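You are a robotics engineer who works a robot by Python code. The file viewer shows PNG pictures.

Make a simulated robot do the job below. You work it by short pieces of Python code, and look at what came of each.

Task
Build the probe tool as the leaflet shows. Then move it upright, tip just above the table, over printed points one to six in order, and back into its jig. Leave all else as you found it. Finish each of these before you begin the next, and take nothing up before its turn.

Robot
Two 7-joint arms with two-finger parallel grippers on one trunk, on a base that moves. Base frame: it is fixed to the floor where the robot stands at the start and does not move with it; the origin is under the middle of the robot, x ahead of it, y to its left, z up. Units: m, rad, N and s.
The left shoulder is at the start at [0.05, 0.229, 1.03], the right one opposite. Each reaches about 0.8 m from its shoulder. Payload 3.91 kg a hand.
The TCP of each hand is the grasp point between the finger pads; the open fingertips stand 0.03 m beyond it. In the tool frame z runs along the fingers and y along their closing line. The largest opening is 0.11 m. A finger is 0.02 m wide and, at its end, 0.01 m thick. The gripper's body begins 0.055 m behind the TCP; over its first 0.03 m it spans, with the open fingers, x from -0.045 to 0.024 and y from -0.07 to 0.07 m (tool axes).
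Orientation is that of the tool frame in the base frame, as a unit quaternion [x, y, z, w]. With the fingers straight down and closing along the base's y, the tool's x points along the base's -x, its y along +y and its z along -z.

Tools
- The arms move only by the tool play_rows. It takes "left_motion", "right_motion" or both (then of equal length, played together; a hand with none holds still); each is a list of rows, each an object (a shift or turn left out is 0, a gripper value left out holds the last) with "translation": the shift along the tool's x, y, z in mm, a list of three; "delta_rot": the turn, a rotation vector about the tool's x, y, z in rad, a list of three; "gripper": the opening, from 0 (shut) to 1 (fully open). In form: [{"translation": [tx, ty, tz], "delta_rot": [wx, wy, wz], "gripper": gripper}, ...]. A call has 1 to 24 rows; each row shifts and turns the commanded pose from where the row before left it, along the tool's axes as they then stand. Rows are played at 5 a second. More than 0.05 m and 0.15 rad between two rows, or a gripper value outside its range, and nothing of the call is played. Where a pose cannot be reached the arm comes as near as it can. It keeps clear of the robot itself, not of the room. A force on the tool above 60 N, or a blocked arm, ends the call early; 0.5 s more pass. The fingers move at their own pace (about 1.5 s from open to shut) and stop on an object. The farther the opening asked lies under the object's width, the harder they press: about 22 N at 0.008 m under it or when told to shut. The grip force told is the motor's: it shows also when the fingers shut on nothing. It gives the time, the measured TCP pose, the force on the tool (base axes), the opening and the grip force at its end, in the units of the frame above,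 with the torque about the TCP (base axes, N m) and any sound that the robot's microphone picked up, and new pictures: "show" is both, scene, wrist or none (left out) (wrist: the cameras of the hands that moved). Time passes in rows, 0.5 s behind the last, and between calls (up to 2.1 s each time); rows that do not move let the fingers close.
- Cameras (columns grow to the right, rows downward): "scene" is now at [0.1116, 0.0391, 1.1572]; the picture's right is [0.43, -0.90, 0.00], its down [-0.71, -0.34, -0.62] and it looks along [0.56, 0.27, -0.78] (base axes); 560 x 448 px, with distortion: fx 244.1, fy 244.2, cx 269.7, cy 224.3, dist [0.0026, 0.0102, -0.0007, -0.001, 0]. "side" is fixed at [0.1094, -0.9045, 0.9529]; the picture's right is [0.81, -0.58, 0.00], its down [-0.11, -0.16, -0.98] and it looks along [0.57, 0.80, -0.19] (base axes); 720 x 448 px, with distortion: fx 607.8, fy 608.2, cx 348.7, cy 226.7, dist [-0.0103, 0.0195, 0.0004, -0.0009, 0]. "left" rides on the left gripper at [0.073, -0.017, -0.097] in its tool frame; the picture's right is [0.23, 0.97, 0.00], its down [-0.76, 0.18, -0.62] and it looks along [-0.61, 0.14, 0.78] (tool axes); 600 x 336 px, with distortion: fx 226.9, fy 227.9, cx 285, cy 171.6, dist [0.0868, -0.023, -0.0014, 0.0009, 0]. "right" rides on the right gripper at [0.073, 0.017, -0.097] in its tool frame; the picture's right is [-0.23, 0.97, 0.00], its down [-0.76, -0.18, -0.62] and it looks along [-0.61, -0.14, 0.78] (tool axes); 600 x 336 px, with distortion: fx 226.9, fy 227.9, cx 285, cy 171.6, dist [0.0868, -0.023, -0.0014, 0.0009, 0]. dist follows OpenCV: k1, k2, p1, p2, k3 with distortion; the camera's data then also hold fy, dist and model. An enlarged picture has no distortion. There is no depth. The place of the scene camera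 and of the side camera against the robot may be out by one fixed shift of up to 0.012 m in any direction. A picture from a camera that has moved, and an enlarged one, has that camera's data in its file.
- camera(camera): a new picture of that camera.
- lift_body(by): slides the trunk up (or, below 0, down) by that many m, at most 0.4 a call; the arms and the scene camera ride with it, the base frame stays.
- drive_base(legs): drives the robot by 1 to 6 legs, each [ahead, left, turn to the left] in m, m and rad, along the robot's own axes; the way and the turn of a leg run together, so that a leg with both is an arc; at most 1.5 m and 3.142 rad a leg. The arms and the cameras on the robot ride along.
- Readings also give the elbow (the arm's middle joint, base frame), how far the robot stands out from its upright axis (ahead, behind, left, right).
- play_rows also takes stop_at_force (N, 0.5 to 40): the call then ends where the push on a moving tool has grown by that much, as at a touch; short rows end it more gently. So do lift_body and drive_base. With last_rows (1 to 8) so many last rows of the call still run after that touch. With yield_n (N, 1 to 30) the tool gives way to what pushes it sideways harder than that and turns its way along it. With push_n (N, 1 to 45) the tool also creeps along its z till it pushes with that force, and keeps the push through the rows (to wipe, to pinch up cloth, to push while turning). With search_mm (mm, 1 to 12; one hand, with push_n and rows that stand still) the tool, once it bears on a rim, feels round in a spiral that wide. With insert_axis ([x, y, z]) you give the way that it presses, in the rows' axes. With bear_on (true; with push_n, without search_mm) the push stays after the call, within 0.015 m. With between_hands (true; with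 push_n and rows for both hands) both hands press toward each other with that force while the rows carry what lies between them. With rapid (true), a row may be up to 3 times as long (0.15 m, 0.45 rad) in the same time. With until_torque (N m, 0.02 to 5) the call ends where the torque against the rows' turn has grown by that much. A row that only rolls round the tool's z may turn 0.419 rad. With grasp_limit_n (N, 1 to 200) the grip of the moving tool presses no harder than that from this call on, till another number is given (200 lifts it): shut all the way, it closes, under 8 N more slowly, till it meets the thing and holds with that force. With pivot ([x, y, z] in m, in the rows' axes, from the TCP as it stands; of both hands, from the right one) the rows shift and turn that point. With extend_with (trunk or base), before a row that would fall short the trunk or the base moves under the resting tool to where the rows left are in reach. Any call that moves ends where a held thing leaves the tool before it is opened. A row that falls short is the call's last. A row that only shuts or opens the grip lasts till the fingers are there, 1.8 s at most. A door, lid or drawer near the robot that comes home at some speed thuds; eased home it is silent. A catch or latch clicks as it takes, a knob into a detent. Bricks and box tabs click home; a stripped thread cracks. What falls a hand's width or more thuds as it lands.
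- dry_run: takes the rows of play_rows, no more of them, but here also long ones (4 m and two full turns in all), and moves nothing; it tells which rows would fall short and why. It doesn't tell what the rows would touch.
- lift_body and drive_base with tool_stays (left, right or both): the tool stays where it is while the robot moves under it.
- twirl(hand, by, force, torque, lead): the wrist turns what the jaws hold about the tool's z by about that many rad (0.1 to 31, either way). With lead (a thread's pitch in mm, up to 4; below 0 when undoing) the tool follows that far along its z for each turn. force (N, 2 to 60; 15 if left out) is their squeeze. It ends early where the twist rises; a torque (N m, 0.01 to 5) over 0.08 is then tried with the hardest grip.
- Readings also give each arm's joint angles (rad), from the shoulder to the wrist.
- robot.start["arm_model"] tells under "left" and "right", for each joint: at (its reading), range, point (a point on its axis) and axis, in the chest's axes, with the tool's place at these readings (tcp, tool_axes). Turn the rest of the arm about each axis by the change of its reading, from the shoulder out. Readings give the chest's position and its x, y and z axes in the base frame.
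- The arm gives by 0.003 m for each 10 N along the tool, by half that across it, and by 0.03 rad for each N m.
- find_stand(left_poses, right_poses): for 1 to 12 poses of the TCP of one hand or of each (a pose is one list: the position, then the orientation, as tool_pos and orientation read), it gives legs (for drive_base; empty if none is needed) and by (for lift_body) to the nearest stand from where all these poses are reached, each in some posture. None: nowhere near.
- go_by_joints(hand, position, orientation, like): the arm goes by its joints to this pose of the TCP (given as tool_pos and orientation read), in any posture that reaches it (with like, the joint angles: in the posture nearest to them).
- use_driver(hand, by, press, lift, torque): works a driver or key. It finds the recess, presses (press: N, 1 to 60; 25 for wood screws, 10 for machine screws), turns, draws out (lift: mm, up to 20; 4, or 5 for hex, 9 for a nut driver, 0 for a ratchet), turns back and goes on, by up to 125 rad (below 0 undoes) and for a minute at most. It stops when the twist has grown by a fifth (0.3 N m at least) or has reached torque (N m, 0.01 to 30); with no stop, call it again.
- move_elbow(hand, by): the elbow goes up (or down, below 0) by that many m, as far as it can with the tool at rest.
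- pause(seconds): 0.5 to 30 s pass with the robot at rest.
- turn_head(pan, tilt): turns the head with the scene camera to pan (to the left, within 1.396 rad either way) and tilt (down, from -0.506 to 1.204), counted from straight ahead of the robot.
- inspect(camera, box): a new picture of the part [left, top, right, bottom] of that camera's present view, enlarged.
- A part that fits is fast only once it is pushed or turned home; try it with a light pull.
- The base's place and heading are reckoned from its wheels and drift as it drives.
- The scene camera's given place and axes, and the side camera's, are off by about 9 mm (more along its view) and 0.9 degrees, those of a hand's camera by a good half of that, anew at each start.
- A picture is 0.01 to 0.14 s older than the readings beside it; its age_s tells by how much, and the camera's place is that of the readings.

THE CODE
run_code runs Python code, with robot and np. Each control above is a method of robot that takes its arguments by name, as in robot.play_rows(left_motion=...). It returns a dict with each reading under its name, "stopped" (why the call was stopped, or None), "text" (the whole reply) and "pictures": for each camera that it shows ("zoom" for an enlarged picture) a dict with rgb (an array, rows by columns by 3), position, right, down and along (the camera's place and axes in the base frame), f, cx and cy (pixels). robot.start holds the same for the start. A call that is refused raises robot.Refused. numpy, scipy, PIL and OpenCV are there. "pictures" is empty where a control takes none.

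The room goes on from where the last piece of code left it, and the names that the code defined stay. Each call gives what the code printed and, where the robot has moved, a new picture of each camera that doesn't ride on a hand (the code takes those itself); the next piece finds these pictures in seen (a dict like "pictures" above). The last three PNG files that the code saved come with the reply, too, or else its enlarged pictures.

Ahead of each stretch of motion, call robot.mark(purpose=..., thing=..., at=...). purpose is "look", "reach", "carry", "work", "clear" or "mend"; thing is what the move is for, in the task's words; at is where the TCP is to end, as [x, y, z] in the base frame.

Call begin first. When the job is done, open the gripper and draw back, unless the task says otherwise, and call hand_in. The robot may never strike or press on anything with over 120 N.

Request:
begin()

```text
The code runs in /workdir/runs/start0.
time: 0.0
left_tool_pos: [0.3291, 0.1243, 0.6029]
left_orientation: [0.0, 1.0, 0.0, 0.0]
left_force: [0.1, -0.1, 0.0]
left_wrist_torque: [0.01, 0.0, 0.0]
left_grip_width: 0.1103
left_gripper_force: 0.1
left_joint angles: [-0.021, 0.063, -0.394, 1.925, 0.051, -1.881, 0.412]
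left_elbow: [0.0602, 0.2425, 0.7205]
right_tool_pos: [0.3194, -0.1467, 0.5806]
right_orientation: [0.001, 1.0, 0.0, 0.0]
right_force: [-0.1, 0.5, -0.8]
right_wrist_torque: [0.02, 0.0, -0.03]
right_grip_width: 0.1097
right_gripper_force: 0.1
right_joint angles: [-0.012, 0.257, -0.487, 1.916, 0.225, -1.778, 0.55]
right_elbow: [0.0652, -0.2986, 0.7281]
trunk travel left (down, up): [-0.25, 0.253]
robot x, y, heading: [-0.0016, -0.0012, -0.003]
stands out: [0.375, 0.295, 0.299, 0.363]
chest position: [-0.0002, -0.0005, 1.03]
chest axes: [[1.0, 0.0, 0.0], [0.0, 1.0, 0.0], [0.0, 0.0, 1.0]]
head pan, tilt: [0.443, 0.897]
at 0 s; pictures: scene, side
```

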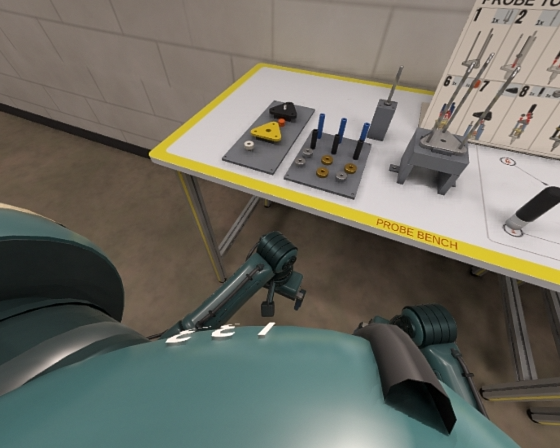

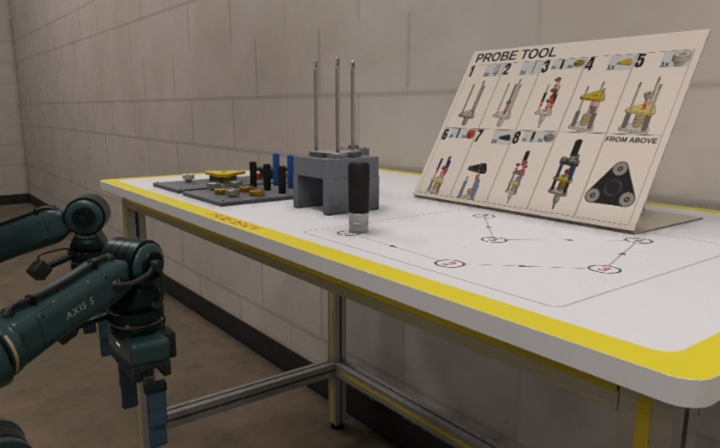

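```python
import numpy as np, cv2, json
from PIL import Image
print(robot.start.keys())
print({k:v for k,v in robot.start.items() if k not in ('pictures','text')})
def save(p,name):
    Image.fromarray(p['rgb']).save(name)
r=robot.inspect(camera='side', box=[410,20,720,240]); save(r['pictures']['zoom'],'a.png'); print(r['text']); print({k:v for k,v in r['pictures']['zoom'].items() if k!='rgb'}, r['pictures']['zoom']['rgb'].shape)
r=robot.inspect(camera='scene', box=[210,80,390,220]); save(r['pictures']['zoom'],'b.png')
r=robot.inspect(camera='scene', box=[370,40,560,240]); save(r['pictures']['zoom'],'c.png')
```

```text
dict_keys(['stopped', 'text', 'time', 'left_tool_pos', 'left_orientation', 'left_force', 'left_wrist_torque', 'left_grip_width', 'left_gripper_force', 'left_joint angles', 'left_elbow', 'right_tool_pos', 'right_orientation', 'right_force', 'right_wrist_torque', 'right_grip_width', 'right_gripper_force', 'right_joint angles', 'right_elbow', 'trunk travel left (down, up)', 'robot x, y, heading', 'stands out', 'chest position', 'chest axes', 'head pan, tilt', 'pictures', 'arm_model'])
{'stopped': None, 'time': 0.0, 'left_tool_pos': [0.3291, 0.1243, 0.6029], 'left_orientation': [0.0, 1.0, 0.0, 0.0], 'left_force': [0.1, -0.1, 0.0], 'left_wrist_torque': [0.01, 0.0, 0.0], 'left_grip_width': 0.1103, 'left_gripper_force': 0.1, 'left_joint angles': [-0.021, 0.063, -0.394, 1.925, 0.051, -1.881, 0.412], 'left_elbow': [0.0602, 0.2425, 0.7205], 'right_tool_pos': [0.3194, -0.1467, 0.5806], 'right_orientation': [0.001, 1.0, 0.0, 0.0], 'right_force': [-0.1, 0.5, -0.8], 'right_wrist_torque': [0.02, 0.0, -0.03], 'right_grip_width': 0.1097, 'right_gripper_force': 0.1, 'right_joint angles': [-0.012, 0.257, -0.487, 1.916, 0.225, -1.778, 0.55], 'right_elbow': [0.0652, -0.2986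, 0.7281], 'trunk travel left (down, up)': [-0.25, 0.253], 'robot x, y, heading': [-0.0016, -0.0012, -0.003], 'stands out': [0.375, 0.295, 0.299, 0.363], 'chest position': [-0.0002, -0.0005, 1.03], 'chest axes': [[1.0, 0.0, 0.0], [0.0, 1.0, 0.0], [0.0, 0.0, 1.0]], 'head pan, tilt': [0.443, 0.897], 'arm_model': {'left': {'at': [-0.02164, 0.06213, -0.39375, 1.92562, 0.05149, -1.88146, 0.41137], 'range': [[-1.15192, 2.96706], [-0.40143, 2.56563], [-2.56563, 2.56563], [0.03491, 2.51327], [-2.86234, 2.86234], [-2.00713, 2.00713], [-3.00197, 3.00197]], 'point': [[0.05, 0.1646, 0.0], [0.05, 0.229, 0.0], [0.048, 0.2348, -0.0928], [0.0617, 0.2406, -0.3102], [0.1515, 0.2025, -0.2999], [0.3296, 0.1249, -0.2376], [0.3296, 0.1249, -0.2926]], 'axis': [[0.0, -1.0, 0.0], [0.9998, 0.0, -0.0217], [0.0217, -0.0621, 0.9978], [-0.3849, -0.9217, -0.049], [-0.8728, 0.3807, -0.3056], [-0.3998, -0.9166, 0.0], [0.0001, 0.0, 1.0]], 'slides': [False, False, False, False, False, False, False], 'tcp': [0.3296, 0.1249, -0.4276], 'tool_axes': [[-1.0, 0.0, 0.0001], [0.0, 1.0, 0.0], [-0.0001, 0.0, -1.0]]}, 'right': {'at': [-0.01187, 0.25726, -0.4866, 1.91707, 0.22567, -1.77867, 0.55013], 'range': [[-1.15192, 2.96706], [-0.40143, 2.56563], [-2.56563, 2.56563], [0.03491, 2.51327], [-2.86234, 2.86234], [-2.00713, 2.00713], [-3.00197, 3.00197]], 'point': [[0.05, -0.1646, 0.0], [0.05, -0.229, 0.0], [0.0489, -0.2527, -0.0899], [0.0641, -0.2989, -0.3024], [0.1499, -0.2514, -0.3016], [0.3201, -0.1471, -0.2595], [0.3201, -0.1471, -0.3145]], 'axis': [[0.0, -1.0, 0.0], [-0.9999, 0.0, 0.0119], [-0.0115, -0.2545, -0.967], [0.4702, -0.8548, 0.2194], [0.834, 0.5117, 0.2063], [0.5229, -0.8524, 0.0004], [0.0002, -0.0004, -1.0]], 'slides': [False, False, False, False, False, False, False], 'tcp': [0.3201, -0.1471, -0.4495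], 'tool_axes': [[-1.0, -0.0001, -0.0002], [-0.0001, 1.0, -0.0004], [0.0002, -0.0004, -1.0]]}}}
2.04 times; it has an f, cx and cy of its own
{'position': array([ 0.1094, -0.9045,  0.9529]), 'right': array([ 0.8133, -0.5818,  0.    ]), 'down': array([-0.1119, -0.1564, -0.9813]), 'along': array([ 0.5709,  0.7982, -0.1923]), 'f': 1240.8, 'cx': -46.1, 'cy': 422.7, 'age_s': 0.037} (450, 720, 3)
at 0 s; pictures: a.png, b.png, c.png
```

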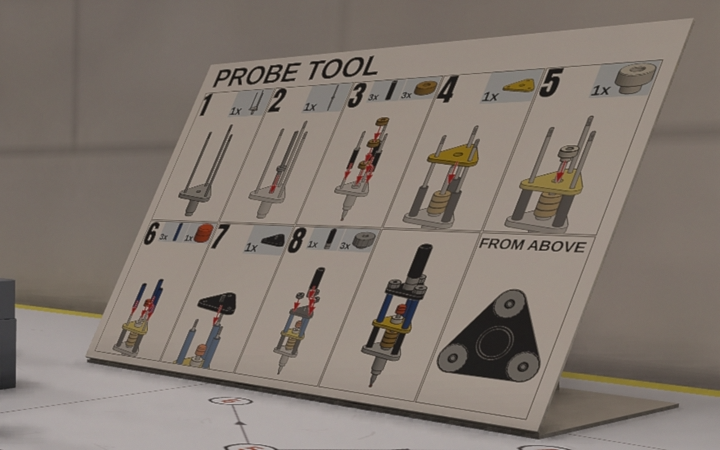

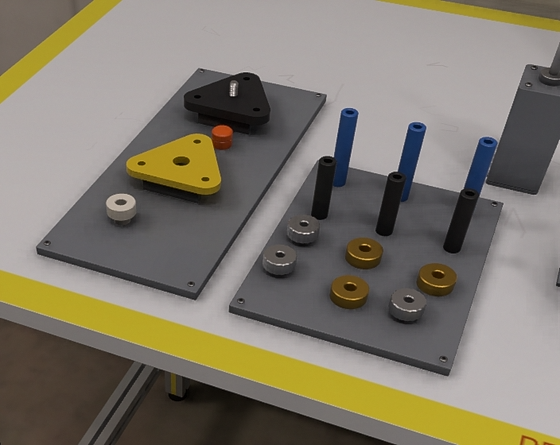

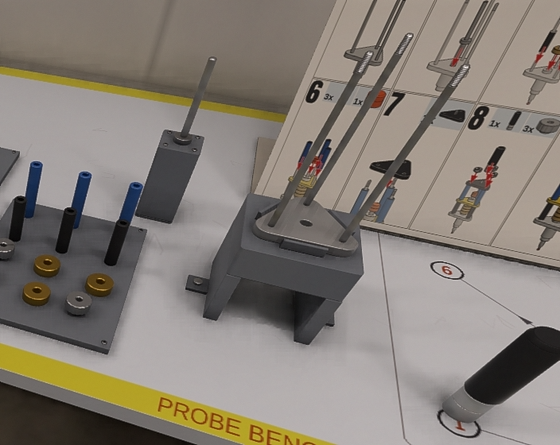

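```python
def zoom(cam,box,name=None):
    r=robot.inspect(camera=cam, box=box); p=r['pictures']['zoom']
    if name: save(p,name)
    return p
zoom('side',[450,50,590,140],'a.png')
zoom('side',[560,45,700,135],'b.png')
zoom('side',[420,120,550,205],'c.png')
```

```text
at 0 s; pictures: a.png, b.png, c.png
```

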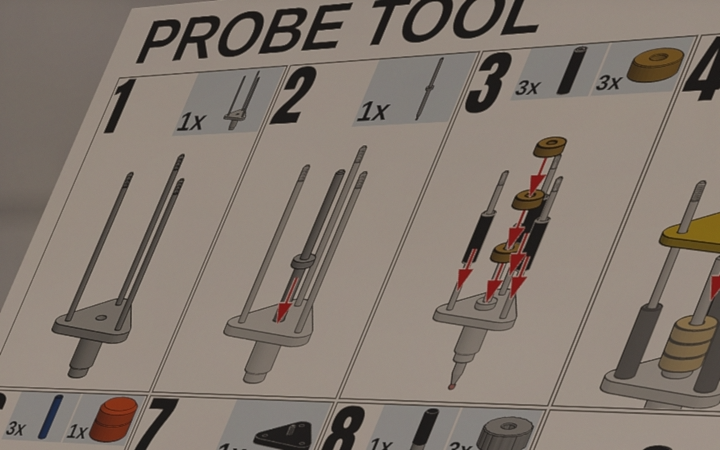

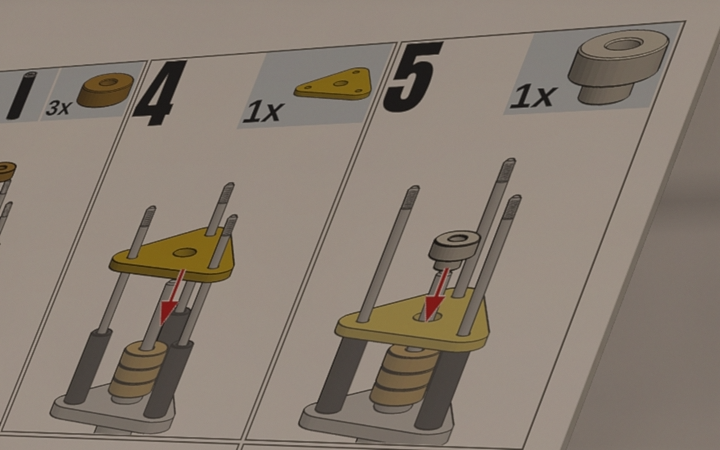

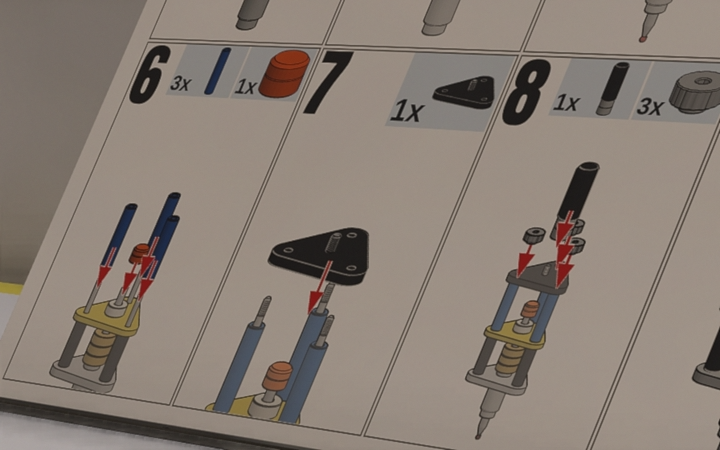

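```python
zoom('side',[510,120,660,215],'a.png')
zoom('side',[140,130,310,220],'b.png')
zoom('side',[240,45,480,245],'c.png')
```

```text
at 0 s; pictures: a.png, b.png, c.png
```

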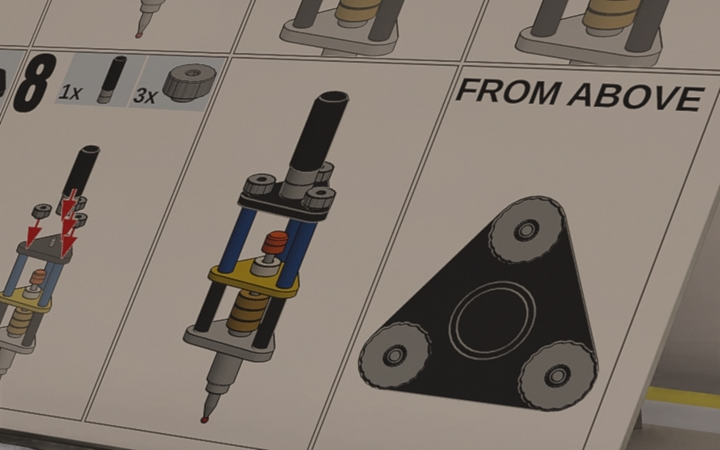

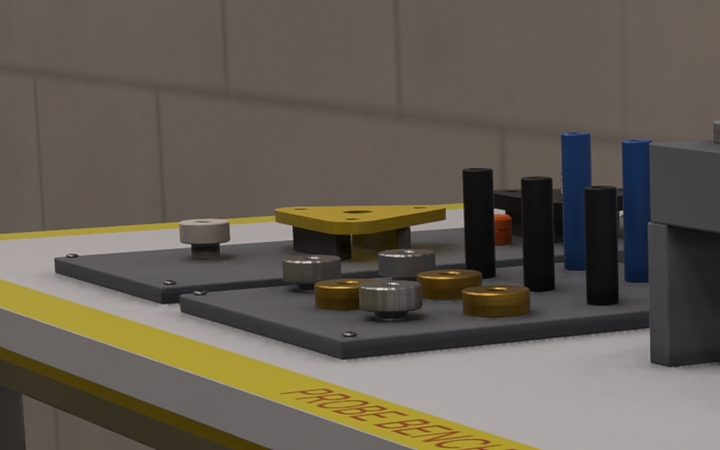

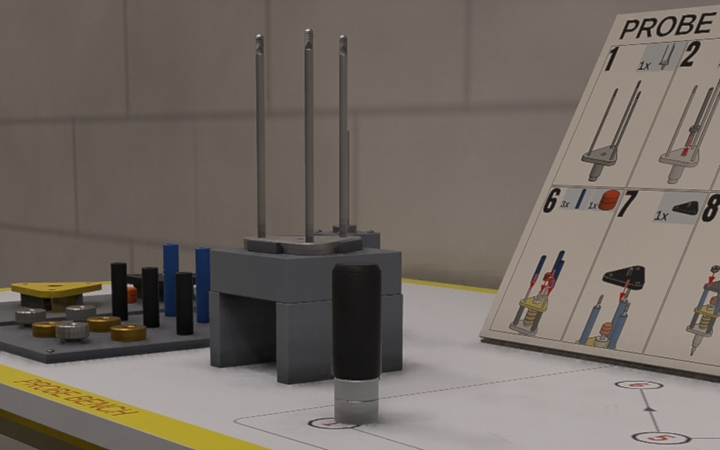

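```python
print({k:(v if k!='rgb' else v.shape) for k,v in robot.start['pictures']['scene'].items()})
zoom('side',[290,170,720,420],'a.png')
r=robot.camera(camera='left'); save(r['pictures']['left'],'b.png'); print({k:(v if k!='rgb' else v.shape) for k,v in r['pictures']['left'].items()})
r=robot.camera(camera='right'); save(r['pictures']['right'],'c.png'); print(r['text'])
```

```text
{'position': array([0.1116, 0.0391, 1.1572]), 'right': array([ 0.4286, -0.9035,  0.    ]), 'down': array([-0.7061, -0.335 , -0.6239]), 'along': array([ 0.5636,  0.2674, -0.7815]), 'f': 244.1, 'cx': 269.7, 'cy': 224.3, 'fy': 244.2, 'dist': array([ 0.0026,  0.0102, -0.0007, -0.001 ,  0.    ]), 'model': 'radial', 'age_s': 0.03, 'rgb': (448, 560, 3)}
{'position': array([0.2565, 0.1074, 0.7007]), 'right': array([-2.286e-01,  9.735e-01, -8.000e-04]), 'down': array([0.7615, 0.1793, 0.6228]), 'along': array([ 0.6065,  0.1418, -0.7824]), 'f': 226.9, 'cx': 285.0, 'cy': 171.6, 'fy': 227.9, 'dist': array([ 0.0868, -0.023 , -0.0014,  0.0009,  0.    ]), 'model': 'radial', 'age_s': 0.025, 'rgb': (336, 600, 3)}
taken
at 0 s; pictures: a.png, b.png, c.png
```

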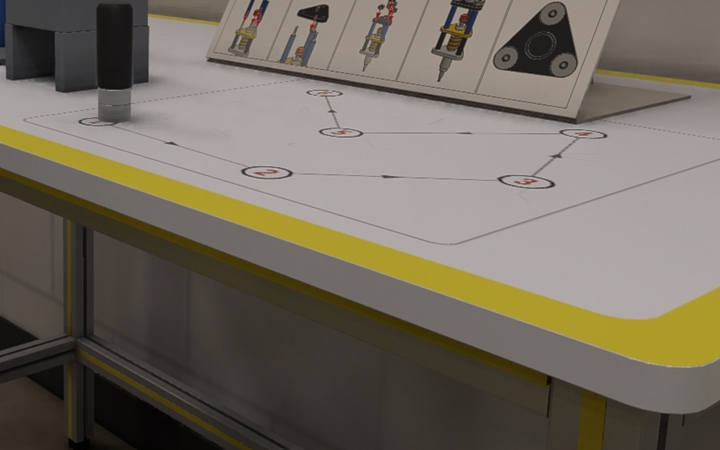

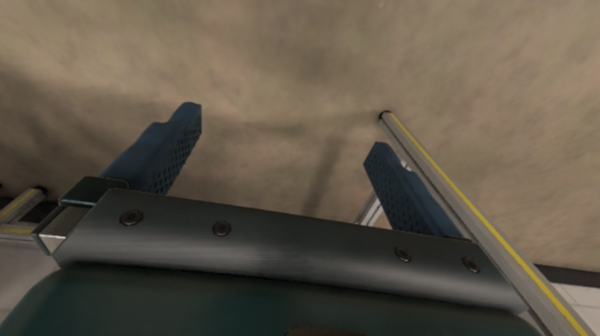

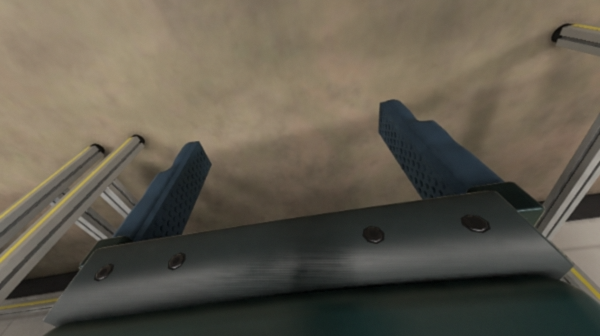

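```python
from scipy.spatial.transform import Rotation as Rot
np.set_printoptions(precision=4, suppress=True, linewidth=150)
def Rcam(p):
    R=np.array([p['right'],p['down'],p['along']],float).T
    u,s,vt=np.linalg.svd(R); return u@vt
def Kof(p): return np.array([[p['f'],0,p['cx']],[0,p.get('fy',p['f']),p['cy']],[0,0,1.]])
def ray(p,uv):
    d=p.get('dist')
    d=np.zeros(5) if d is None else np.array(d,float)
    xy=cv2.undistortPointsIter(np.array(uv,float).reshape(1,1,2),Kof(p),d,None,None,(cv2.TERM_CRITERIA_COUNT|cv2.TERM_CRITERIA_EPS,50,1e-9)).ravel()
    v=Rcam(p)@np.array([xy[0],xy[1],1]); return np.array(p['position'],float), v/np.linalg.norm(v)
def proj(p,X):
    X=np.atleast_2d(np.array(X,float)); d=p.get('dist'); d=np.zeros(5) if d is None else np.array(d,float)
    Xc=(X-np.array(p['position']))@Rcam(p)
    uv,_=cv2.projectPoints(Xc,np.zeros(3),np.zeros(3),Kof(p),d); return uv.reshape(-1,2)
def onz(p,uv,z):
    o,v=ray(p,uv); return o+v*(z-o[2])/v[2]
def tri(obs):
    A=np.zeros((3,3));b=np.zeros(3);rs=[]
    for p,uv in obs:
        o,v=ray(p,uv);M=np.eye(3)-np.outer(v,v);A+=M;b+=M@o;rs.append((o,M))
    X=np.linalg.solve(A,b); return X,np.array([np.linalg.norm(M@(X-o)) for o,M in rs])
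S0=robot.start['pictures']['scene']; D0=robot.start['pictures']['side']
zs1=zoom('scene',[210,80,390,220]); zs2=zoom('scene',[370,40,560,240]); zd1=zoom('side',[140,130,310,220]); zd2=zoom('side',[240,45,480,245]); zd3=zoom('side',[290,170,720,420])
for n,o in dict(white=[(zs1,(121,202)),(zd1,(204,221))], yellow=[(zs1,(181,160)),(zd1,(357,212))], blk1=[(zs1,(326,159)),(zd1,(478,169))], blk3=[(zs1,(470,192)),(zd1,(601,187))],
   blu1=[(zs1,(349,111)),(zd1,(576,133))], brass3=[(zs1,(438,273)),(zd1,(496,290))], p1=[(zs2,(459,423)),(zd3,(99,122))], p6=[(zs2,(447,270)),(zd3,(324,93))],
   hole=[(zs2,(306,222)),(zd2,(301,239))], rodL=[(zs2,(369,54)),(zd2,(260,35))], rodR=[(zs2,(466,66)),(zd2,(309,29))], rodB=[(zs2,(409,35)),(zd2,(343,36))],
   trayc=[(zs1,(443,358)),(zd1,(349,335))],trayc2=[(zs1,(46,244)),(zd1,(72,256))]).items():
    print(n,*tri(o))
```

```text
white [0.5675 0.3101 0.8158] [0.003 0.003]
yellow [0.6404 0.2928 0.8172] [0.0029 0.0029]
blk1 [0.6469 0.1722 0.8459] [0.0039 0.0039]
blk3 [0.65   0.0628 0.8457] [0.0039 0.0039]
blu1 [0.6988 0.1727 0.8598] [0.0042 0.0042]
brass3 [0.6001 0.0644 0.8061] [0.0028 0.0028]
p1 [ 0.5697 -0.2591  0.7856] [0.0035 0.0035]
p6 [ 0.813  -0.2757  0.7853] [0.0044 0.0044]
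hole [ 0.6613 -0.0889  0.8804] [0.004 0.004]
rodL [ 0.6445 -0.0625  1.0191] [0.0075 0.0075]
rodR [ 0.6465 -0.1209  1.0195] [0.0075 0.0075]
rodB [ 0.697  -0.0903  1.0193] [0.0071 0.0071]
trayc [0.5227 0.0402 0.7974] [0.0024 0.0024]
trayc2 [0.5145 0.3489 0.7989] [0.0027 0.0027]
at 0 s; pictures: 016_zoom.png, 017_zoom.png, 018_zoom.png
```

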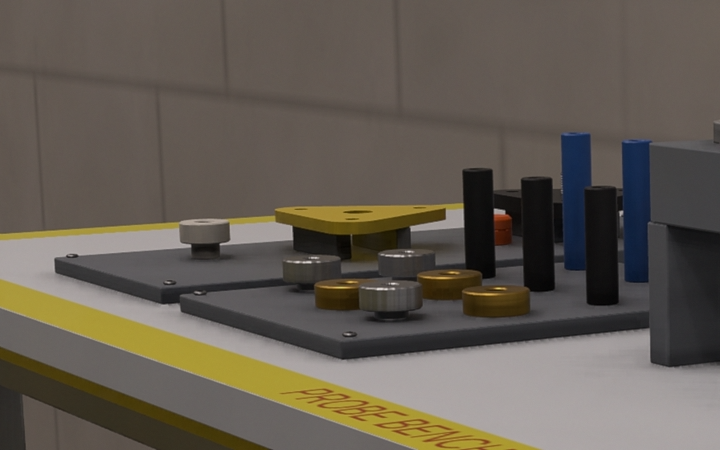

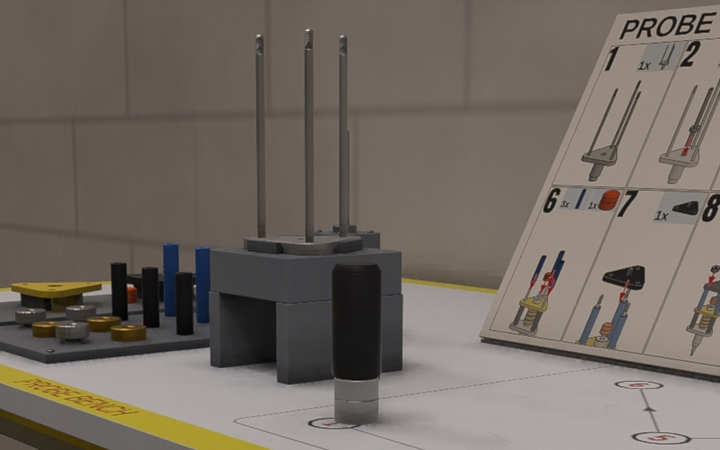

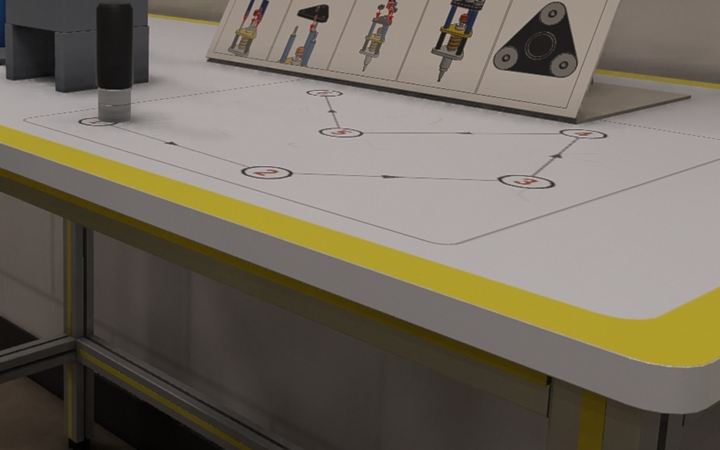

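```python
for n,uv in dict(p1=(99,122),p2=(267,173),p3=(526,182),p4=(583,134),p5=(341,132),p6=(324,93),handle=(115,120),edge1=(0,150),edge2=(600,362),leafL=(207,61),leafR=(577,121)).items():
    print(n,onz(zd3,uv,0.7855))
print('blackplate',onz(zs1,(230,97),0.817),'cap',onz(zs1,(222,130),0.812))
print('shaft top',tri([(zs2,(212,59)),(zd2,(348,130))]))
print('shaft collar',tri([(zs2,(184,134)),(zd2,(349,228))]))
print('edge',onz(S0,(150,155),0.785),onz(S0,(550,283),0.785))
Q=[0,1,0,0]
L=[[0.5675,0.31,0.83]+Q,[0.75,0.3,0.84]+Q,[0.77,0.05,0.97]+Q,[0.77,0.05,1.08]+Q,[0.66,-0.09,0.97]+Q,[0.646,-0.12,1.11]+Q,[0.697,-0.09,1.11]+Q,[0.55,0.08,0.83]+Q]
Rr=[[0.58,-0.27,0.88]+Q,[0.66,-0.09,1.2]+Q,[0.57,-0.26,1.1]+Q,[0.81,-0.276,1.1]+Q,[0.78,-0.56,1.1]+Q,[0.62,-0.62,1.1]+Q]
print(robot.find_stand(left_poses=L)['text'])
print(robot.find_stand(right_poses=Rr)['text'])
print(robot.find_stand(left_poses=L,right_poses=Rr)['text'])
```

```text
p1 [ 0.5798 -0.2484  0.7855]
p2 [ 0.5735 -0.4456  0.7855]
p3 [ 0.6904 -0.557   0.7855]
p4 [ 0.8558 -0.5016  0.7855]
p5 [ 0.7102 -0.3885  0.7855]
p6 [ 0.8307 -0.2623  0.7855]
handle [ 0.5952 -0.2494  0.7855]
edge1 [ 0.4646 -0.2874  0.7855]
edge2 [ 0.4732 -0.723   0.7855]
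leafL [ 0.8807 -0.0408  0.7855]
leafR [ 0.8994 -0.472   0.7855]
blackplate [0.751  0.2973 0.817 ] cap [0.7028 0.284  0.812 ]
shaft top (array([0.7933, 0.036 , 0.9554]), array([0.0069, 0.0069]))
shaft collar (array([0.7963, 0.0368, 0.8773]), array([0.0036, 0.0036]))
edge [0.4522 0.5332 0.785 ] [ 0.4641 -0.2939  0.785 ]
legs: [[0.3, -0.075, 0.0]]
by: 0.1
legs: [[0.3, -0.15, 0.0]]
by: 0.1
legs: [[0.3, -0.075, 0.0]]
by: 0.1
at 0 s; pictures: scene, side
```

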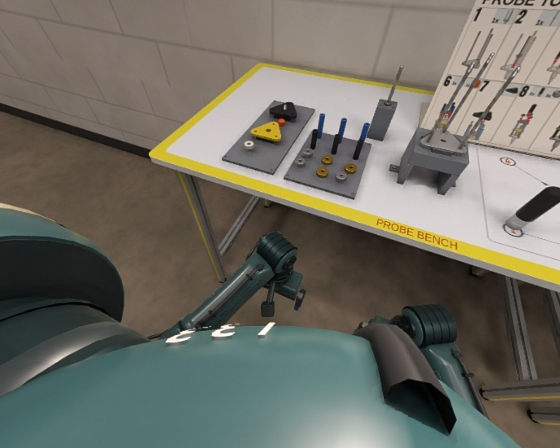

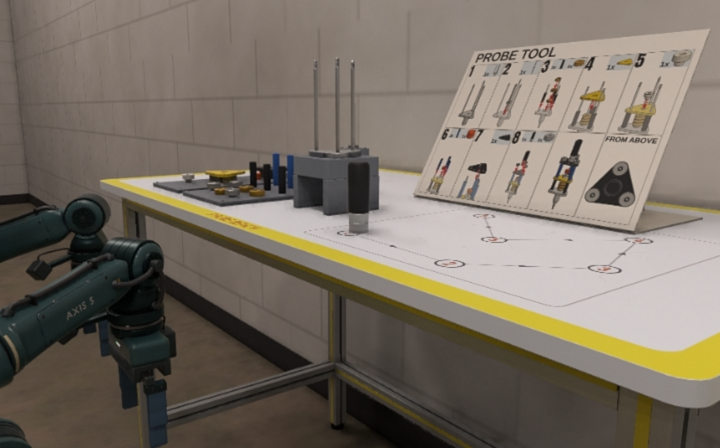

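```python
zoom('scene',[380,240,560,448],'a.png')
zoom('side',[0,180,720,448],'b.png')
for uv in [(222,281),(530,385),(482,390),(555,382),(480,440),(555,420),(475,272),(262,200)]:
    print(uv,onz(S0,uv,0.0))
print(onz(D0,(338,428),0))
pr=robot.camera(camera='right')['pictures']['right']
for uv in [(97,148),(138,139),(558,35)]: print(onz(pr,uv,0))
```

```text
(222, 281) [0.5064 0.4963 0.    ]
(530, 385) [ 0.6556 -0.8319  0.    ]
(482, 390) [ 0.5543 -0.6675  0.    ]
(555, 382) [ 0.7105 -0.917   0.    ]
(480, 440) [ 0.3873 -0.6483  0.    ]
(555, 420) [ 0.5701 -0.8867  0.    ]
(475, 272) [ 1.1175 -0.6711  0.    ]
(262, 200) [1.1094 0.5686 0.    ]
[ 1.0667  0.4893 -0.    ]
[ 0.5302 -0.8498  0.    ]
[ 0.5278 -0.6986  0.    ]
[0.5137 0.4958 0.    ]
at 0 s; pictures: a.png, b.png
```

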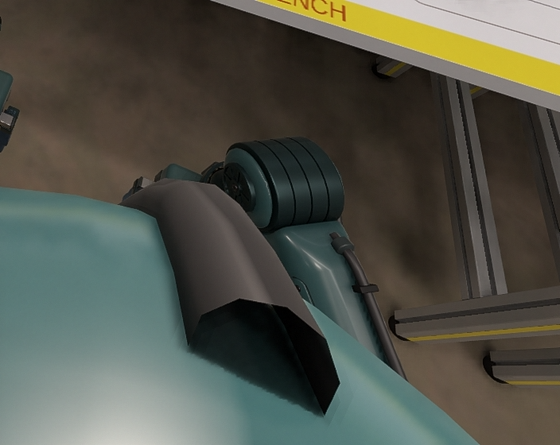

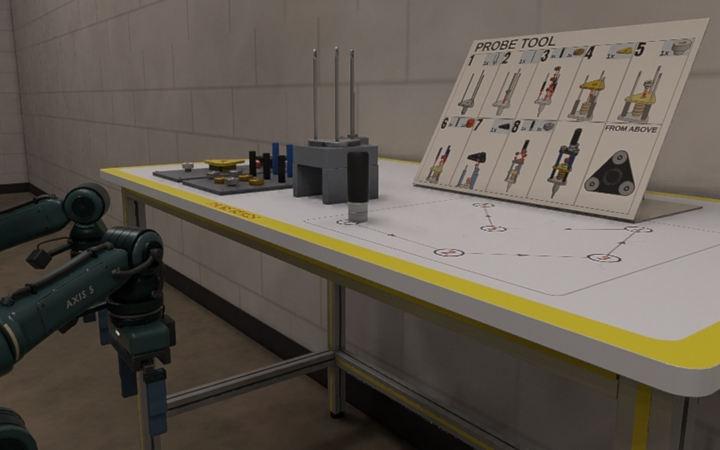

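```python
from scipy.optimize import least_squares
AM=robot.start['arm_model']
def fk(h,q,full=False):
    m=AM[h];R=np.eye(3);t=np.zeros(3);pts=[]
    for a0,pt,ax,qi in zip(m['at'],m['point'],m['axis'],q):
        pt=np.array(pt);ax=np.array(ax)/np.linalg.norm(ax)
        pts.append(R@pt+t)
        Ri=Rot.from_rotvec(ax*(qi-a0)).as_matrix()
        t=R@(pt-Ri@pt)+t;R=R@Ri
    P=R@np.array(m['tcp'])+t;T=R@np.array(m['tool_axes']).T
    return (P,T,pts) if full else (P,T)
def Rdown(yaw=0): return Rot.from_euler('z',yaw).as_matrix()@np.diag([-1.,1,-1])
def ik(h,P,R,chest,q0=None,margin=0.08):
    rg=np.array(AM[h]['range']);best=None
    for s in ([q0] if q0 is not None else [AM[h]['at'],[0.8,0.8,-0.9,1.5,0.8,-1.5,0.4],[1.2,1.2,-1.4,1.3,1.4,-1.5,0]]):
        s=np.clip(s,rg[:,0]+margin+1e-3,rg[:,1]-margin-1e-3)
        f=lambda q:np.r_[(fk(h,q)[0]+chest-P)*10,Rot.from_matrix(fk(h,q)[1]@R.T).as_rotvec(),0.003*(q-s)]
        r=least_squares(f,s,bounds=(rg[:,0]+margin,rg[:,1]-margin),max_nfev=60)
        e=np.linalg.norm(r.fun[:6])
        if best is None or e<best[0]: best=(e,r.x)
        if e<2e-3: break
    return best
LP=[[0.5675,0.31,0.83],[0.75,0.3,0.84],[0.795,0.036,0.97],[0.795,0.036,1.08],[0.66,-0.09,0.97],[0.646,-0.12,1.11],[0.55,0.08,0.83]]
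RP=[[0.59,-0.26,0.88],[0.66,-0.09,1.2],[0.57,-0.26,1.1],[0.82,-0.27,1.1],[0.85,-0.51,1.1],[0.69,-0.56,1.1]]
for cz in (1.13,1.2,1.26):
    ch=np.array([0.26,-0.12,cz]);print(cz)
    for h,PP in (('left',LP),('right',RP)):
        for P in PP:
            e,q=ik(h,np.array(P),Rdown(),ch);print(' ',h,P,round(e,3),q.round(2))
zl1=zoom('left',[130,85,230,141],'a.png'); zl2=zoom('left',[335,125,435,181],'b.png')
```

```text
1.13
  left [0.5675, 0.31, 0.83] 0.0 [-0.22  0.83  0.34  2.08  0.93 -1.93  0.17]
  left [0.75, 0.3, 0.84] 0.0 [ 0.6   0.68 -0.19  1.41  0.72 -1.93  0.05]
  left [0.795, 0.036, 0.97] 0.0 [ 1.29  0.46 -1.03  1.41  1.24 -1.93  0.82]
  left [0.795, 0.036, 1.08] 0.0 [ 1.68  0.47 -1.27  1.3   1.57 -1.93  0.84]
  left [0.66, -0.09, 0.97] 0.0 [ 1.31  0.31 -1.18  1.83  1.39 -1.93  1.43]
  left [0.646, -0.12, 1.11] 0.0 [ 1.75  0.22 -1.23  1.66  1.79 -1.93  1.51]
  left [0.55, 0.08, 0.83] 0.0 [ 0.36  0.81 -0.7   2.37  0.92 -1.93  1.08]
  right [0.59, -0.26, 0.88] 0.0 [ 0.85  0.68 -1.02  2.25  1.16 -1.93  1.34]
  right [0.66, -0.09, 1.2] 0.0 [ 2.05  0.09 -1.34  1.32  1.99 -1.93  1.36]
  right [0.57, -0.26, 1.1] 0.0 [ 1.73  0.71 -1.14  2.18  2.   -1.93  1.57]
  right [0.82, -0.27, 1.1] 0.0 [ 1.74  0.38 -1.31  1.11  1.57 -1.93  0.75]
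  right [0.85, -0.51, 1.1] 0.0 [ 1.78  0.62 -1.34  0.71  1.41 -1.93  0.08]
  right [0.69, -0.56, 1.1] 0.0 [ 2.03  1.23 -1.65  1.55  1.72 -1.93  0.34]
1.2
  left [0.5675, 0.31, 0.83] 0.0 [-0.17  0.5   0.38  1.96  0.56 -1.93 -0.13]
  left [0.75, 0.3, 0.84] 0.0 [ 0.5   0.49  0.    1.31  0.44 -1.83 -0.13]
  left [0.795, 0.036, 0.97] 0.0 [ 1.12  0.44 -0.97  1.4   1.08 -1.86  0.77]
  left [0.795, 0.036, 1.08] 0.0 [ 1.43  0.47 -1.12  1.38  1.36 -1.93  0.84]
  left [0.66, -0.09, 0.97] 0.0 [ 1.07  0.3  -1.14  1.83  1.15 -1.93  1.35]
  left [0.646, -0.12, 1.11] 0.0 [ 1.53  0.23 -1.21  1.76  1.6  -1.93  1.54]
  left [0.55, 0.08, 0.83] 0.0 [ 0.01  0.55 -0.47  2.24  0.53 -1.93  0.73]
  right [0.59, -0.26, 0.88] 0.0 [ 0.53  0.6  -0.89  2.17  0.84 -1.93  1.13]
  right [0.66, -0.09, 1.2] 0.0 [ 1.82  0.12 -1.25  1.49  1.8  -1.93  1.46]
  right [0.57, -0.26, 1.1] 0.0 [ 1.46  0.72 -1.1   2.29  1.78 -1.93  1.58]
  right [0.82, -0.27, 1.1] 0.0 [ 1.51  0.4  -1.14  1.21  1.36 -1.93  0.77]
  right [0.85, -0.51, 1.1] 0.0 [ 1.5   0.66 -1.    0.87  1.16 -1.93  0.12]
  right [0.69, -0.56, 1.1] 0.0 [ 1.35  1.26 -1.    1.65  1.53 -1.93  0.36]
1.26
  left [0.5675, 0.31, 0.83] 0.0 [-0.2   0.48  0.31  1.82  0.52 -1.73 -0.15]
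  left [0.75, 0.3, 0.84] 0.0 [ 0.47  0.46 -0.03  1.16  0.42 -1.66 -0.15]
  left [0.795, 0.036, 0.97] 0.0 [ 1.04  0.44 -1.03  1.35  1.03 -1.73  0.74]
  left [0.795, 0.036, 1.08] 0.0 [ 1.22  0.44 -0.98  1.41  1.17 -1.93  0.8 ]
  left [0.66, -0.09, 0.97] 0.0 [ 0.85  0.26 -1.06  1.78  0.91 -1.93  1.21]
  left [0.646, -0.12, 1.11] 0.0 [ 1.34  0.23 -1.2   1.81  1.42 -1.93  1.51]
  left [0.55, 0.08, 0.83] 0.0 [-0.2   0.21 -0.24  2.09  0.16 -1.84  0.32]
  right [0.59, -0.26, 0.88] 0.0 [ 0.22  0.42 -0.66  2.05  0.49 -1.93  0.82]
  right [0.66, -0.09, 1.2] 0.0 [ 1.63  0.12 -1.22  1.6   1.64 -1.93  1.5 ]
  right [0.57, -0.26, 1.1] 0.0 [ 1.22  0.72 -1.09  2.33  1.55 -1.93  1.55]
  right [0.82, -0.27, 1.1] 0.0 [ 1.3   0.37 -0.99  1.26  1.16 -1.93  0.74]
  right [0.85, -0.51, 1.1] 0.0 [ 1.27  0.61 -0.7   0.92  0.91 -1.93  0.08]
  right [0.69, -0.56, 1.1] 0.0 [ 0.85  1.19 -0.55  1.69  1.35 -1.93  0.33]
at 0 s; pictures: a.png, b.png
```

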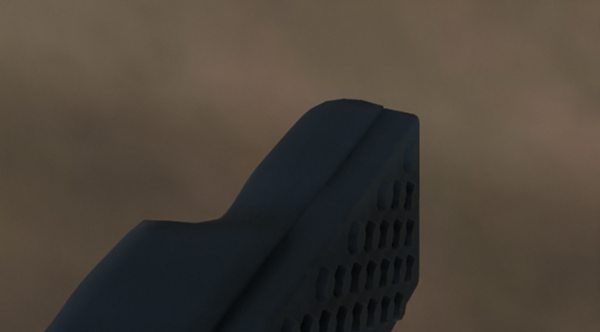

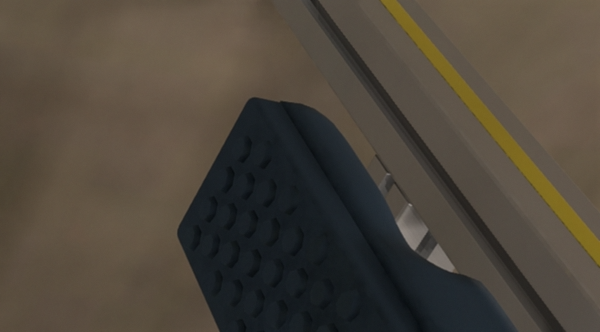

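```python
from scipy.spatial.transform import Slerp
ST=dict(robot.start); LOG=[]
def upd(r):
    for k,v in r.items():
        if k not in ('pictures',): ST[k]=v
    LOG.append({k:v for k,v in r.items() if k!='pictures'}); return r
def pose(h): return np.array(ST[h+'_tool_pos'],float), Rot.from_quat(ST[h+'_orientation']).as_matrix()
def brief(r,hs=('left','right')):
    print('t',r.get('time'),'stopped:',r.get('stopped'))
    for h in hs:
        if h+'_tool_pos' in r:
            P,R=pose(h); print(' ',h,P,'yaw %.1f'%np.degrees(np.arctan2(-R[0,1],R[1,1])),'tilt',(R[:2,2]*1000).round(1),'F',r.get(h+'_force'),'T',r.get(h+'_wrist_torque'),'w',r.get(h+'_grip_width'),'g',r.get(h+'_gripper_force'))
    extra=[l for l in r['text'].split('\n') if not any(l.startswith(s) for s in ('time','left_','right_','trunk','robot x','stands','chest','head'))]
    if extra: print('  ',' | '.join(extra))
def path(P0,R0,wps,vmax=0.045,wmax=0.13,blend=0.04,n=None,g0=None,acc=0.016):
    """wps: list of (P,R or None,grip or None). Smooth, corner-blended, eased. returns list of (P,R,g)"""
    Ps=[np.array(P0,float)];Rs=[R0];Gs=[g0]
    for w in wps:
        Ps.append(np.array(w[0],float));Rs.append(w[1] if len(w)>1 and w[1] is not None else Rs[-1]);Gs.append(w[2] if len(w)>2 and w[2] is not None else Gs[-1])
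    m=len(Ps)-1;L=[np.linalg.norm(Ps[i+1]-Ps[i]) for i in range(m)]
    u=np.linspace(0,m,m*200+1);X=np.array([np.interp(u,range(m+1),[p[k] for p in Ps]) for k in range(3)]).T
    bl=blend if hasattr(blend,'__len__') else [blend]*m
    for i in range(1,m):
        d=min(bl[i-1],0.5*L[i-1],0.5*L[i])
        if d<1e-5: continue
        a=i-d/L[i-1];b=i+d/L[i];A=Ps[i]+(Ps[i-1]-Ps[i])*d/L[i-1];B=Ps[i]+(Ps[i+1]-Ps[i])*d/L[i]
        k=(u>=a)&(u<=b);s=np.where(u[k]<i,0.5*(u[k]-a)/(i-a),0.5+0.5*(u[k]-i)/(b-i))[:,None]
        X[k]=(1-s)**2*A+2*s*(1-s)*Ps[i]+s*s*B
    sl=Slerp(range(m+1),Rot.from_matrix(Rs));RR=sl(u)
    dp=np.linalg.norm(np.diff(X,axis=0),axis=1);dr=(RR[:-1].inv()*RR[1:]).magnitude()
    c=np.r_[0,np.cumsum(np.maximum(dp,dr*vmax/wmax)+1e-9)];T=c[-1]
    N=1
    while True:
        st=np.minimum(vmax,acc*np.minimum(np.arange(N)+0.6,N-np.arange(N)-0.4))
        if st.sum()>=T and (n is None or N>=n): break
        N+=1
    s=np.cumsum(st)/st.sum()*T;uu=np.clip(np.interp(s,c,u),0,m);uu[-1]=m
    out=[]
    for x in uu:
        g=None
        if Gs[-1] is not None:
            i=min(int(x),m-1)
            g=Gs[i+1] if Gs[i] is None else Gs[i]+(Gs[i+1]-Gs[i])*(x-i)
        out.append((np.array([np.interp(x,u,X[:,k]) for k in range(3)]),sl(x).as_matrix(),g))
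    return out
def torows(P,R,seq):
    rows=[]
    for P1,R1,g in seq:
        row={'translation':[float(v) for v in R.T@(P1-P)*1000],'delta_rot':[float(v) for v in Rot.from_matrix(R.T@R1).as_rotvec()]}
        if g is not None: row['gripper']=float(np.clip(g,0,1))
        rows.append(row);P,R=P1,R1
    return rows
def mkrows(h,wps,**k):
    P,R=pose(h); return torows(P,R,path(P,R,wps,**k))
def go(h,wps,opts={},quiet=False,**k):
    rows=mkrows(h,wps,**k)
    for i in range(0,len(rows),24):
        r=upd(robot.play_rows(**{h+'_motion':rows[i:i+24]},**opts))
        if r['stopped']: break
    if not quiet: print(len(rows),'rows');brief(r,(h,))
    return r
robot.mark(purpose='reach',thing='probe shaft',at=[0.329,0.124,0.823])
r=upd(robot.lift_body(by=0.22)); print(r['text'])
lw=[([0.34,0.19,1.0],Rdown()),([0.40,0.21,1.08],Rdown())]; rw=[([0.33,-0.22,1.0],Rdown()),([0.38,-0.27,1.09],Rdown())]
lr=mkrows('left',lw,blend=0.1); rr=mkrows('right',rw,blend=0.1); n=max(len(lr),len(rr)); lr=mkrows('left',lw,n=n,blend=0.1); rr=mkrows('right',rw,n=n,blend=0.1)
print(n, robot.dry_run(left_motion=lr,right_motion=rr)['text'])
```

```text
time: 3.2
left_tool_pos: [0.3284, 0.1251, 0.821]
left_orientation: [0.0, 1.0, 0.0, -0.001]
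left_force: [-0.4, 0.1, 0.3]
left_wrist_torque: [-0.01, -0.02, 0.02]
left_grip_width: 0.1103
left_gripper_force: 0.0
left_joint angles: [-0.021, 0.063, -0.394, 1.923, 0.052, -1.88, 0.414]
left_elbow: [0.0585, 0.2387, 0.9377]
right_tool_pos: [0.3202, -0.1471, 0.7987]
right_orientation: [0.001, 1.0, 0.0, 0.0]
right_force: [-1.1, -0.4, 0.1]
right_wrist_torque: [0.03, 0.0, -0.03]
right_grip_width: 0.1097
right_gripper_force: 0.0
right_joint angles: [-0.012, 0.258, -0.489, 1.915, 0.227, -1.777, 0.552]
right_elbow: [0.0636, -0.2982, 0.9457]
trunk travel left (down, up): [-0.47, 0.033]
robot x, y, heading: [-0.0016, -0.0012, -0.003]
stands out: [0.375, 0.295, 0.299, 0.363]
chest position: [-0.0002, -0.0003, 1.2486]
chest axes: [[1.0, 0.0, -0.0001], [0.0, 1.0, 0.0], [0.0001, 0.0, 1.0]]
head pan, tilt: [0.443, 0.897]
10 every row is in reach
at 3 s; pictures: scene, side
```

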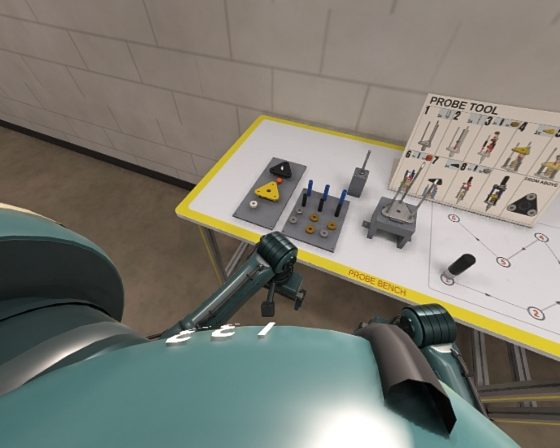

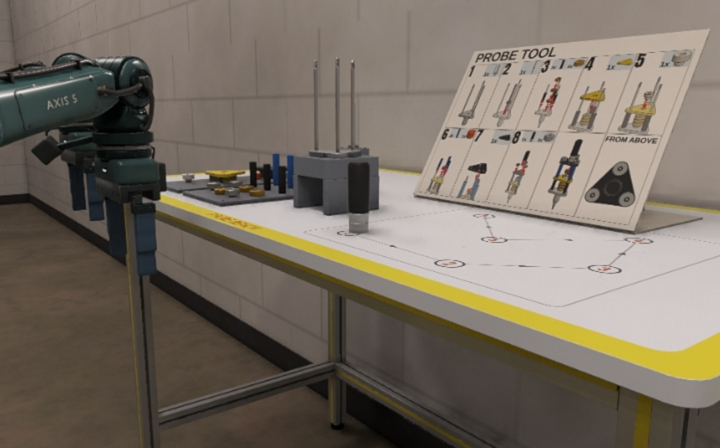

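```python
S1=seen['scene']
robot.mark(purpose='reach',thing='probe shaft',at=[0.40,0.21,1.08])
r=upd(robot.play_rows(left_motion=lr,right_motion=rr)); brief(r); print(r['left_joint angles'],r['right_joint angles'],r['left_elbow'],r['right_elbow'],r['chest position'],r['stands out'])
```

```text
t 5.7 stopped: None
  left [0.402  0.2098 1.082 ] yaw -0.0 tilt [4. 0.] F [-0.6, 0.1, -0.4] T [-0.02, -0.01, -0.01] w 0.1103 g 0.1
  right [ 0.3814 -0.2695  1.089 ] yaw -0.1 tilt [-2.  0.] F [0.7, 1.4, 0.5] T [-0.03, 0.01, -0.02] w 0.1097 g 0.1
   left joints allow a turn about the tool's z of: [4.014, -1.92] | right joints allow a turn about the tool's z of: [1.92, -3.84]
[1.084, 0.82, -0.904, 2.044, 1.396, -1.97, 1.077] [0.923, 0.977, -0.681, 2.117, 1.426, -2.021, 0.949] [0.2543, 0.4449, 1.1573] [0.204, -0.4789, 1.154] [0.0005, -0.0012, 1.2514] [0.448, 0.295, 0.516, 0.552]
at 6 s; pictures: scene, side
```

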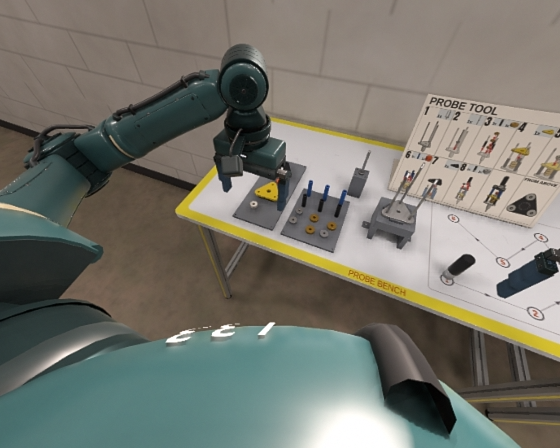

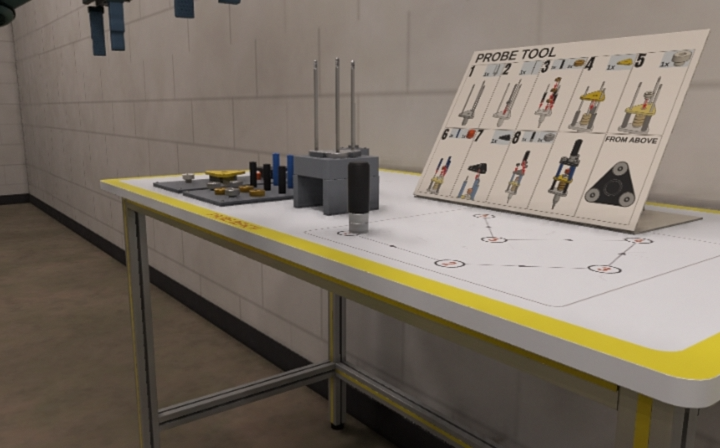

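```python
robot.mark(purpose='reach',thing='probe shaft',at=[0.662,0.09,1.082])
r=upd(robot.drive_base(legs=[[0.26,-0.12,0.0]])); print(r['text'])
r=upd(robot.turn_head(pan=0.1,tilt=0.95)); brief(r)
pl=robot.camera(camera='left')['pictures']['left']; save(pl,'a.png')
pr=robot.camera(camera='right')['pictures']['right']; save(pr,'b.png')
```

```text
time: 8.0
left_tool_pos: [0.6626, 0.0889, 1.082]
left_orientation: [0.0, 1.0, 0.0, 0.002]
left_force: [0.6, 0.2, 0.0]
left_wrist_torque: [0.03, 0.04, -0.01]
left_grip_width: 0.1103
left_gripper_force: 0.0
left_joint angles: [1.082, 0.82, -0.904, 2.046, 1.395, -1.97, 1.077]
left_elbow: [0.5126, 0.3245, 1.1568]
right_tool_pos: [0.6396, -0.3899, 1.091]
right_orientation: [0.001, 1.0, 0.0, 0.0]
right_force: [0.2, -0.1, -0.7]
right_wrist_torque: [0.0, 0.03, -0.01]
right_grip_width: 0.1097
right_gripper_force: 0.0
right_joint angles: [0.923, 0.976, -0.681, 2.119, 1.426, -2.023, 0.951]
right_elbow: [0.464, -0.5961, 1.1513]
trunk travel left (down, up): [-0.471, 0.032]
robot x, y, heading: [0.2614, -0.1208, 0.004]
stands out: [0.448, 0.295, 0.516, 0.552]
chest position: [0.26, -0.1198, 1.2502]
chest axes: [[1.0, 0.0002, -0.0005], [-0.0002, 1.0, 0.0002], [0.0005, -0.0002, 1.0]]
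head pan, tilt: [0.443, 0.897]
t 9.2 stopped: None
  left [0.6626 0.089  1.0821] yaw -0.0 tilt [4. 0.] F [-0.3, -0.1, -0.3] T [-0.01, -0.01, 0.03] w 0.1103 g 0.0
  right [ 0.6397 -0.39    1.0912] yaw -0.1 tilt [0. 0.] F [-0.5, 0.6, 0.9] T [-0.02, 0.0, -0.02] w 0.1097 g 0.1
at 9 s; pictures: scene, side, a.png, b.png
```

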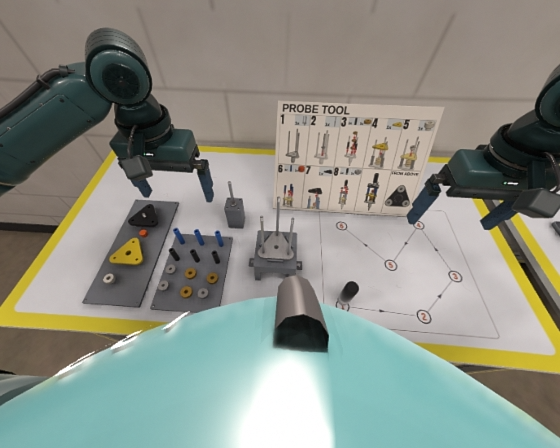

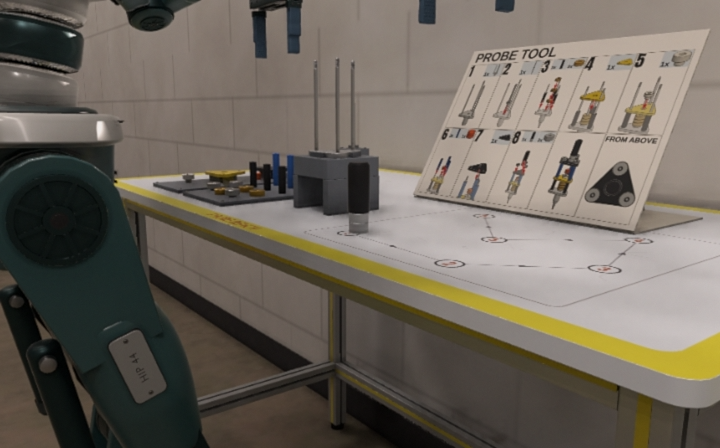

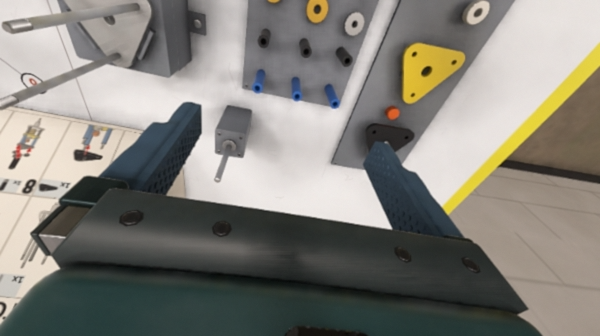

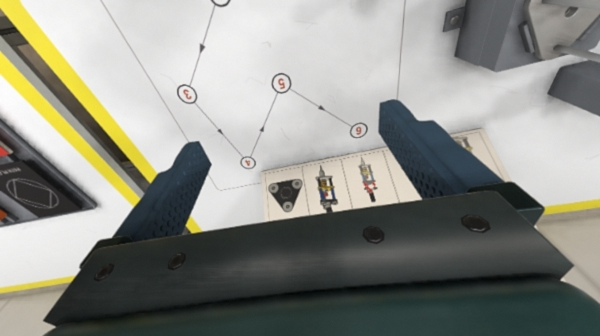

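```python
def up(p,name,s=2,crop=None):
    im=p['rgb'] if crop is None else p['rgb'][crop[1]:crop[3],crop[0]:crop[2]]
    Image.fromarray(cv2.resize(im,None,fx=s,fy=s,interpolation=cv2.INTER_CUBIC)).save(name)
a=zoom('scene',[272,105,365,180]); up(a,'a.png')
a=zoom('scene',[350,105,443,180]); up(a,'b.png')
a=zoom('scene',[272,155,365,230]); up(a,'c.png')
```

```text
at 9 s; pictures: a.png, b.png, c.png
```

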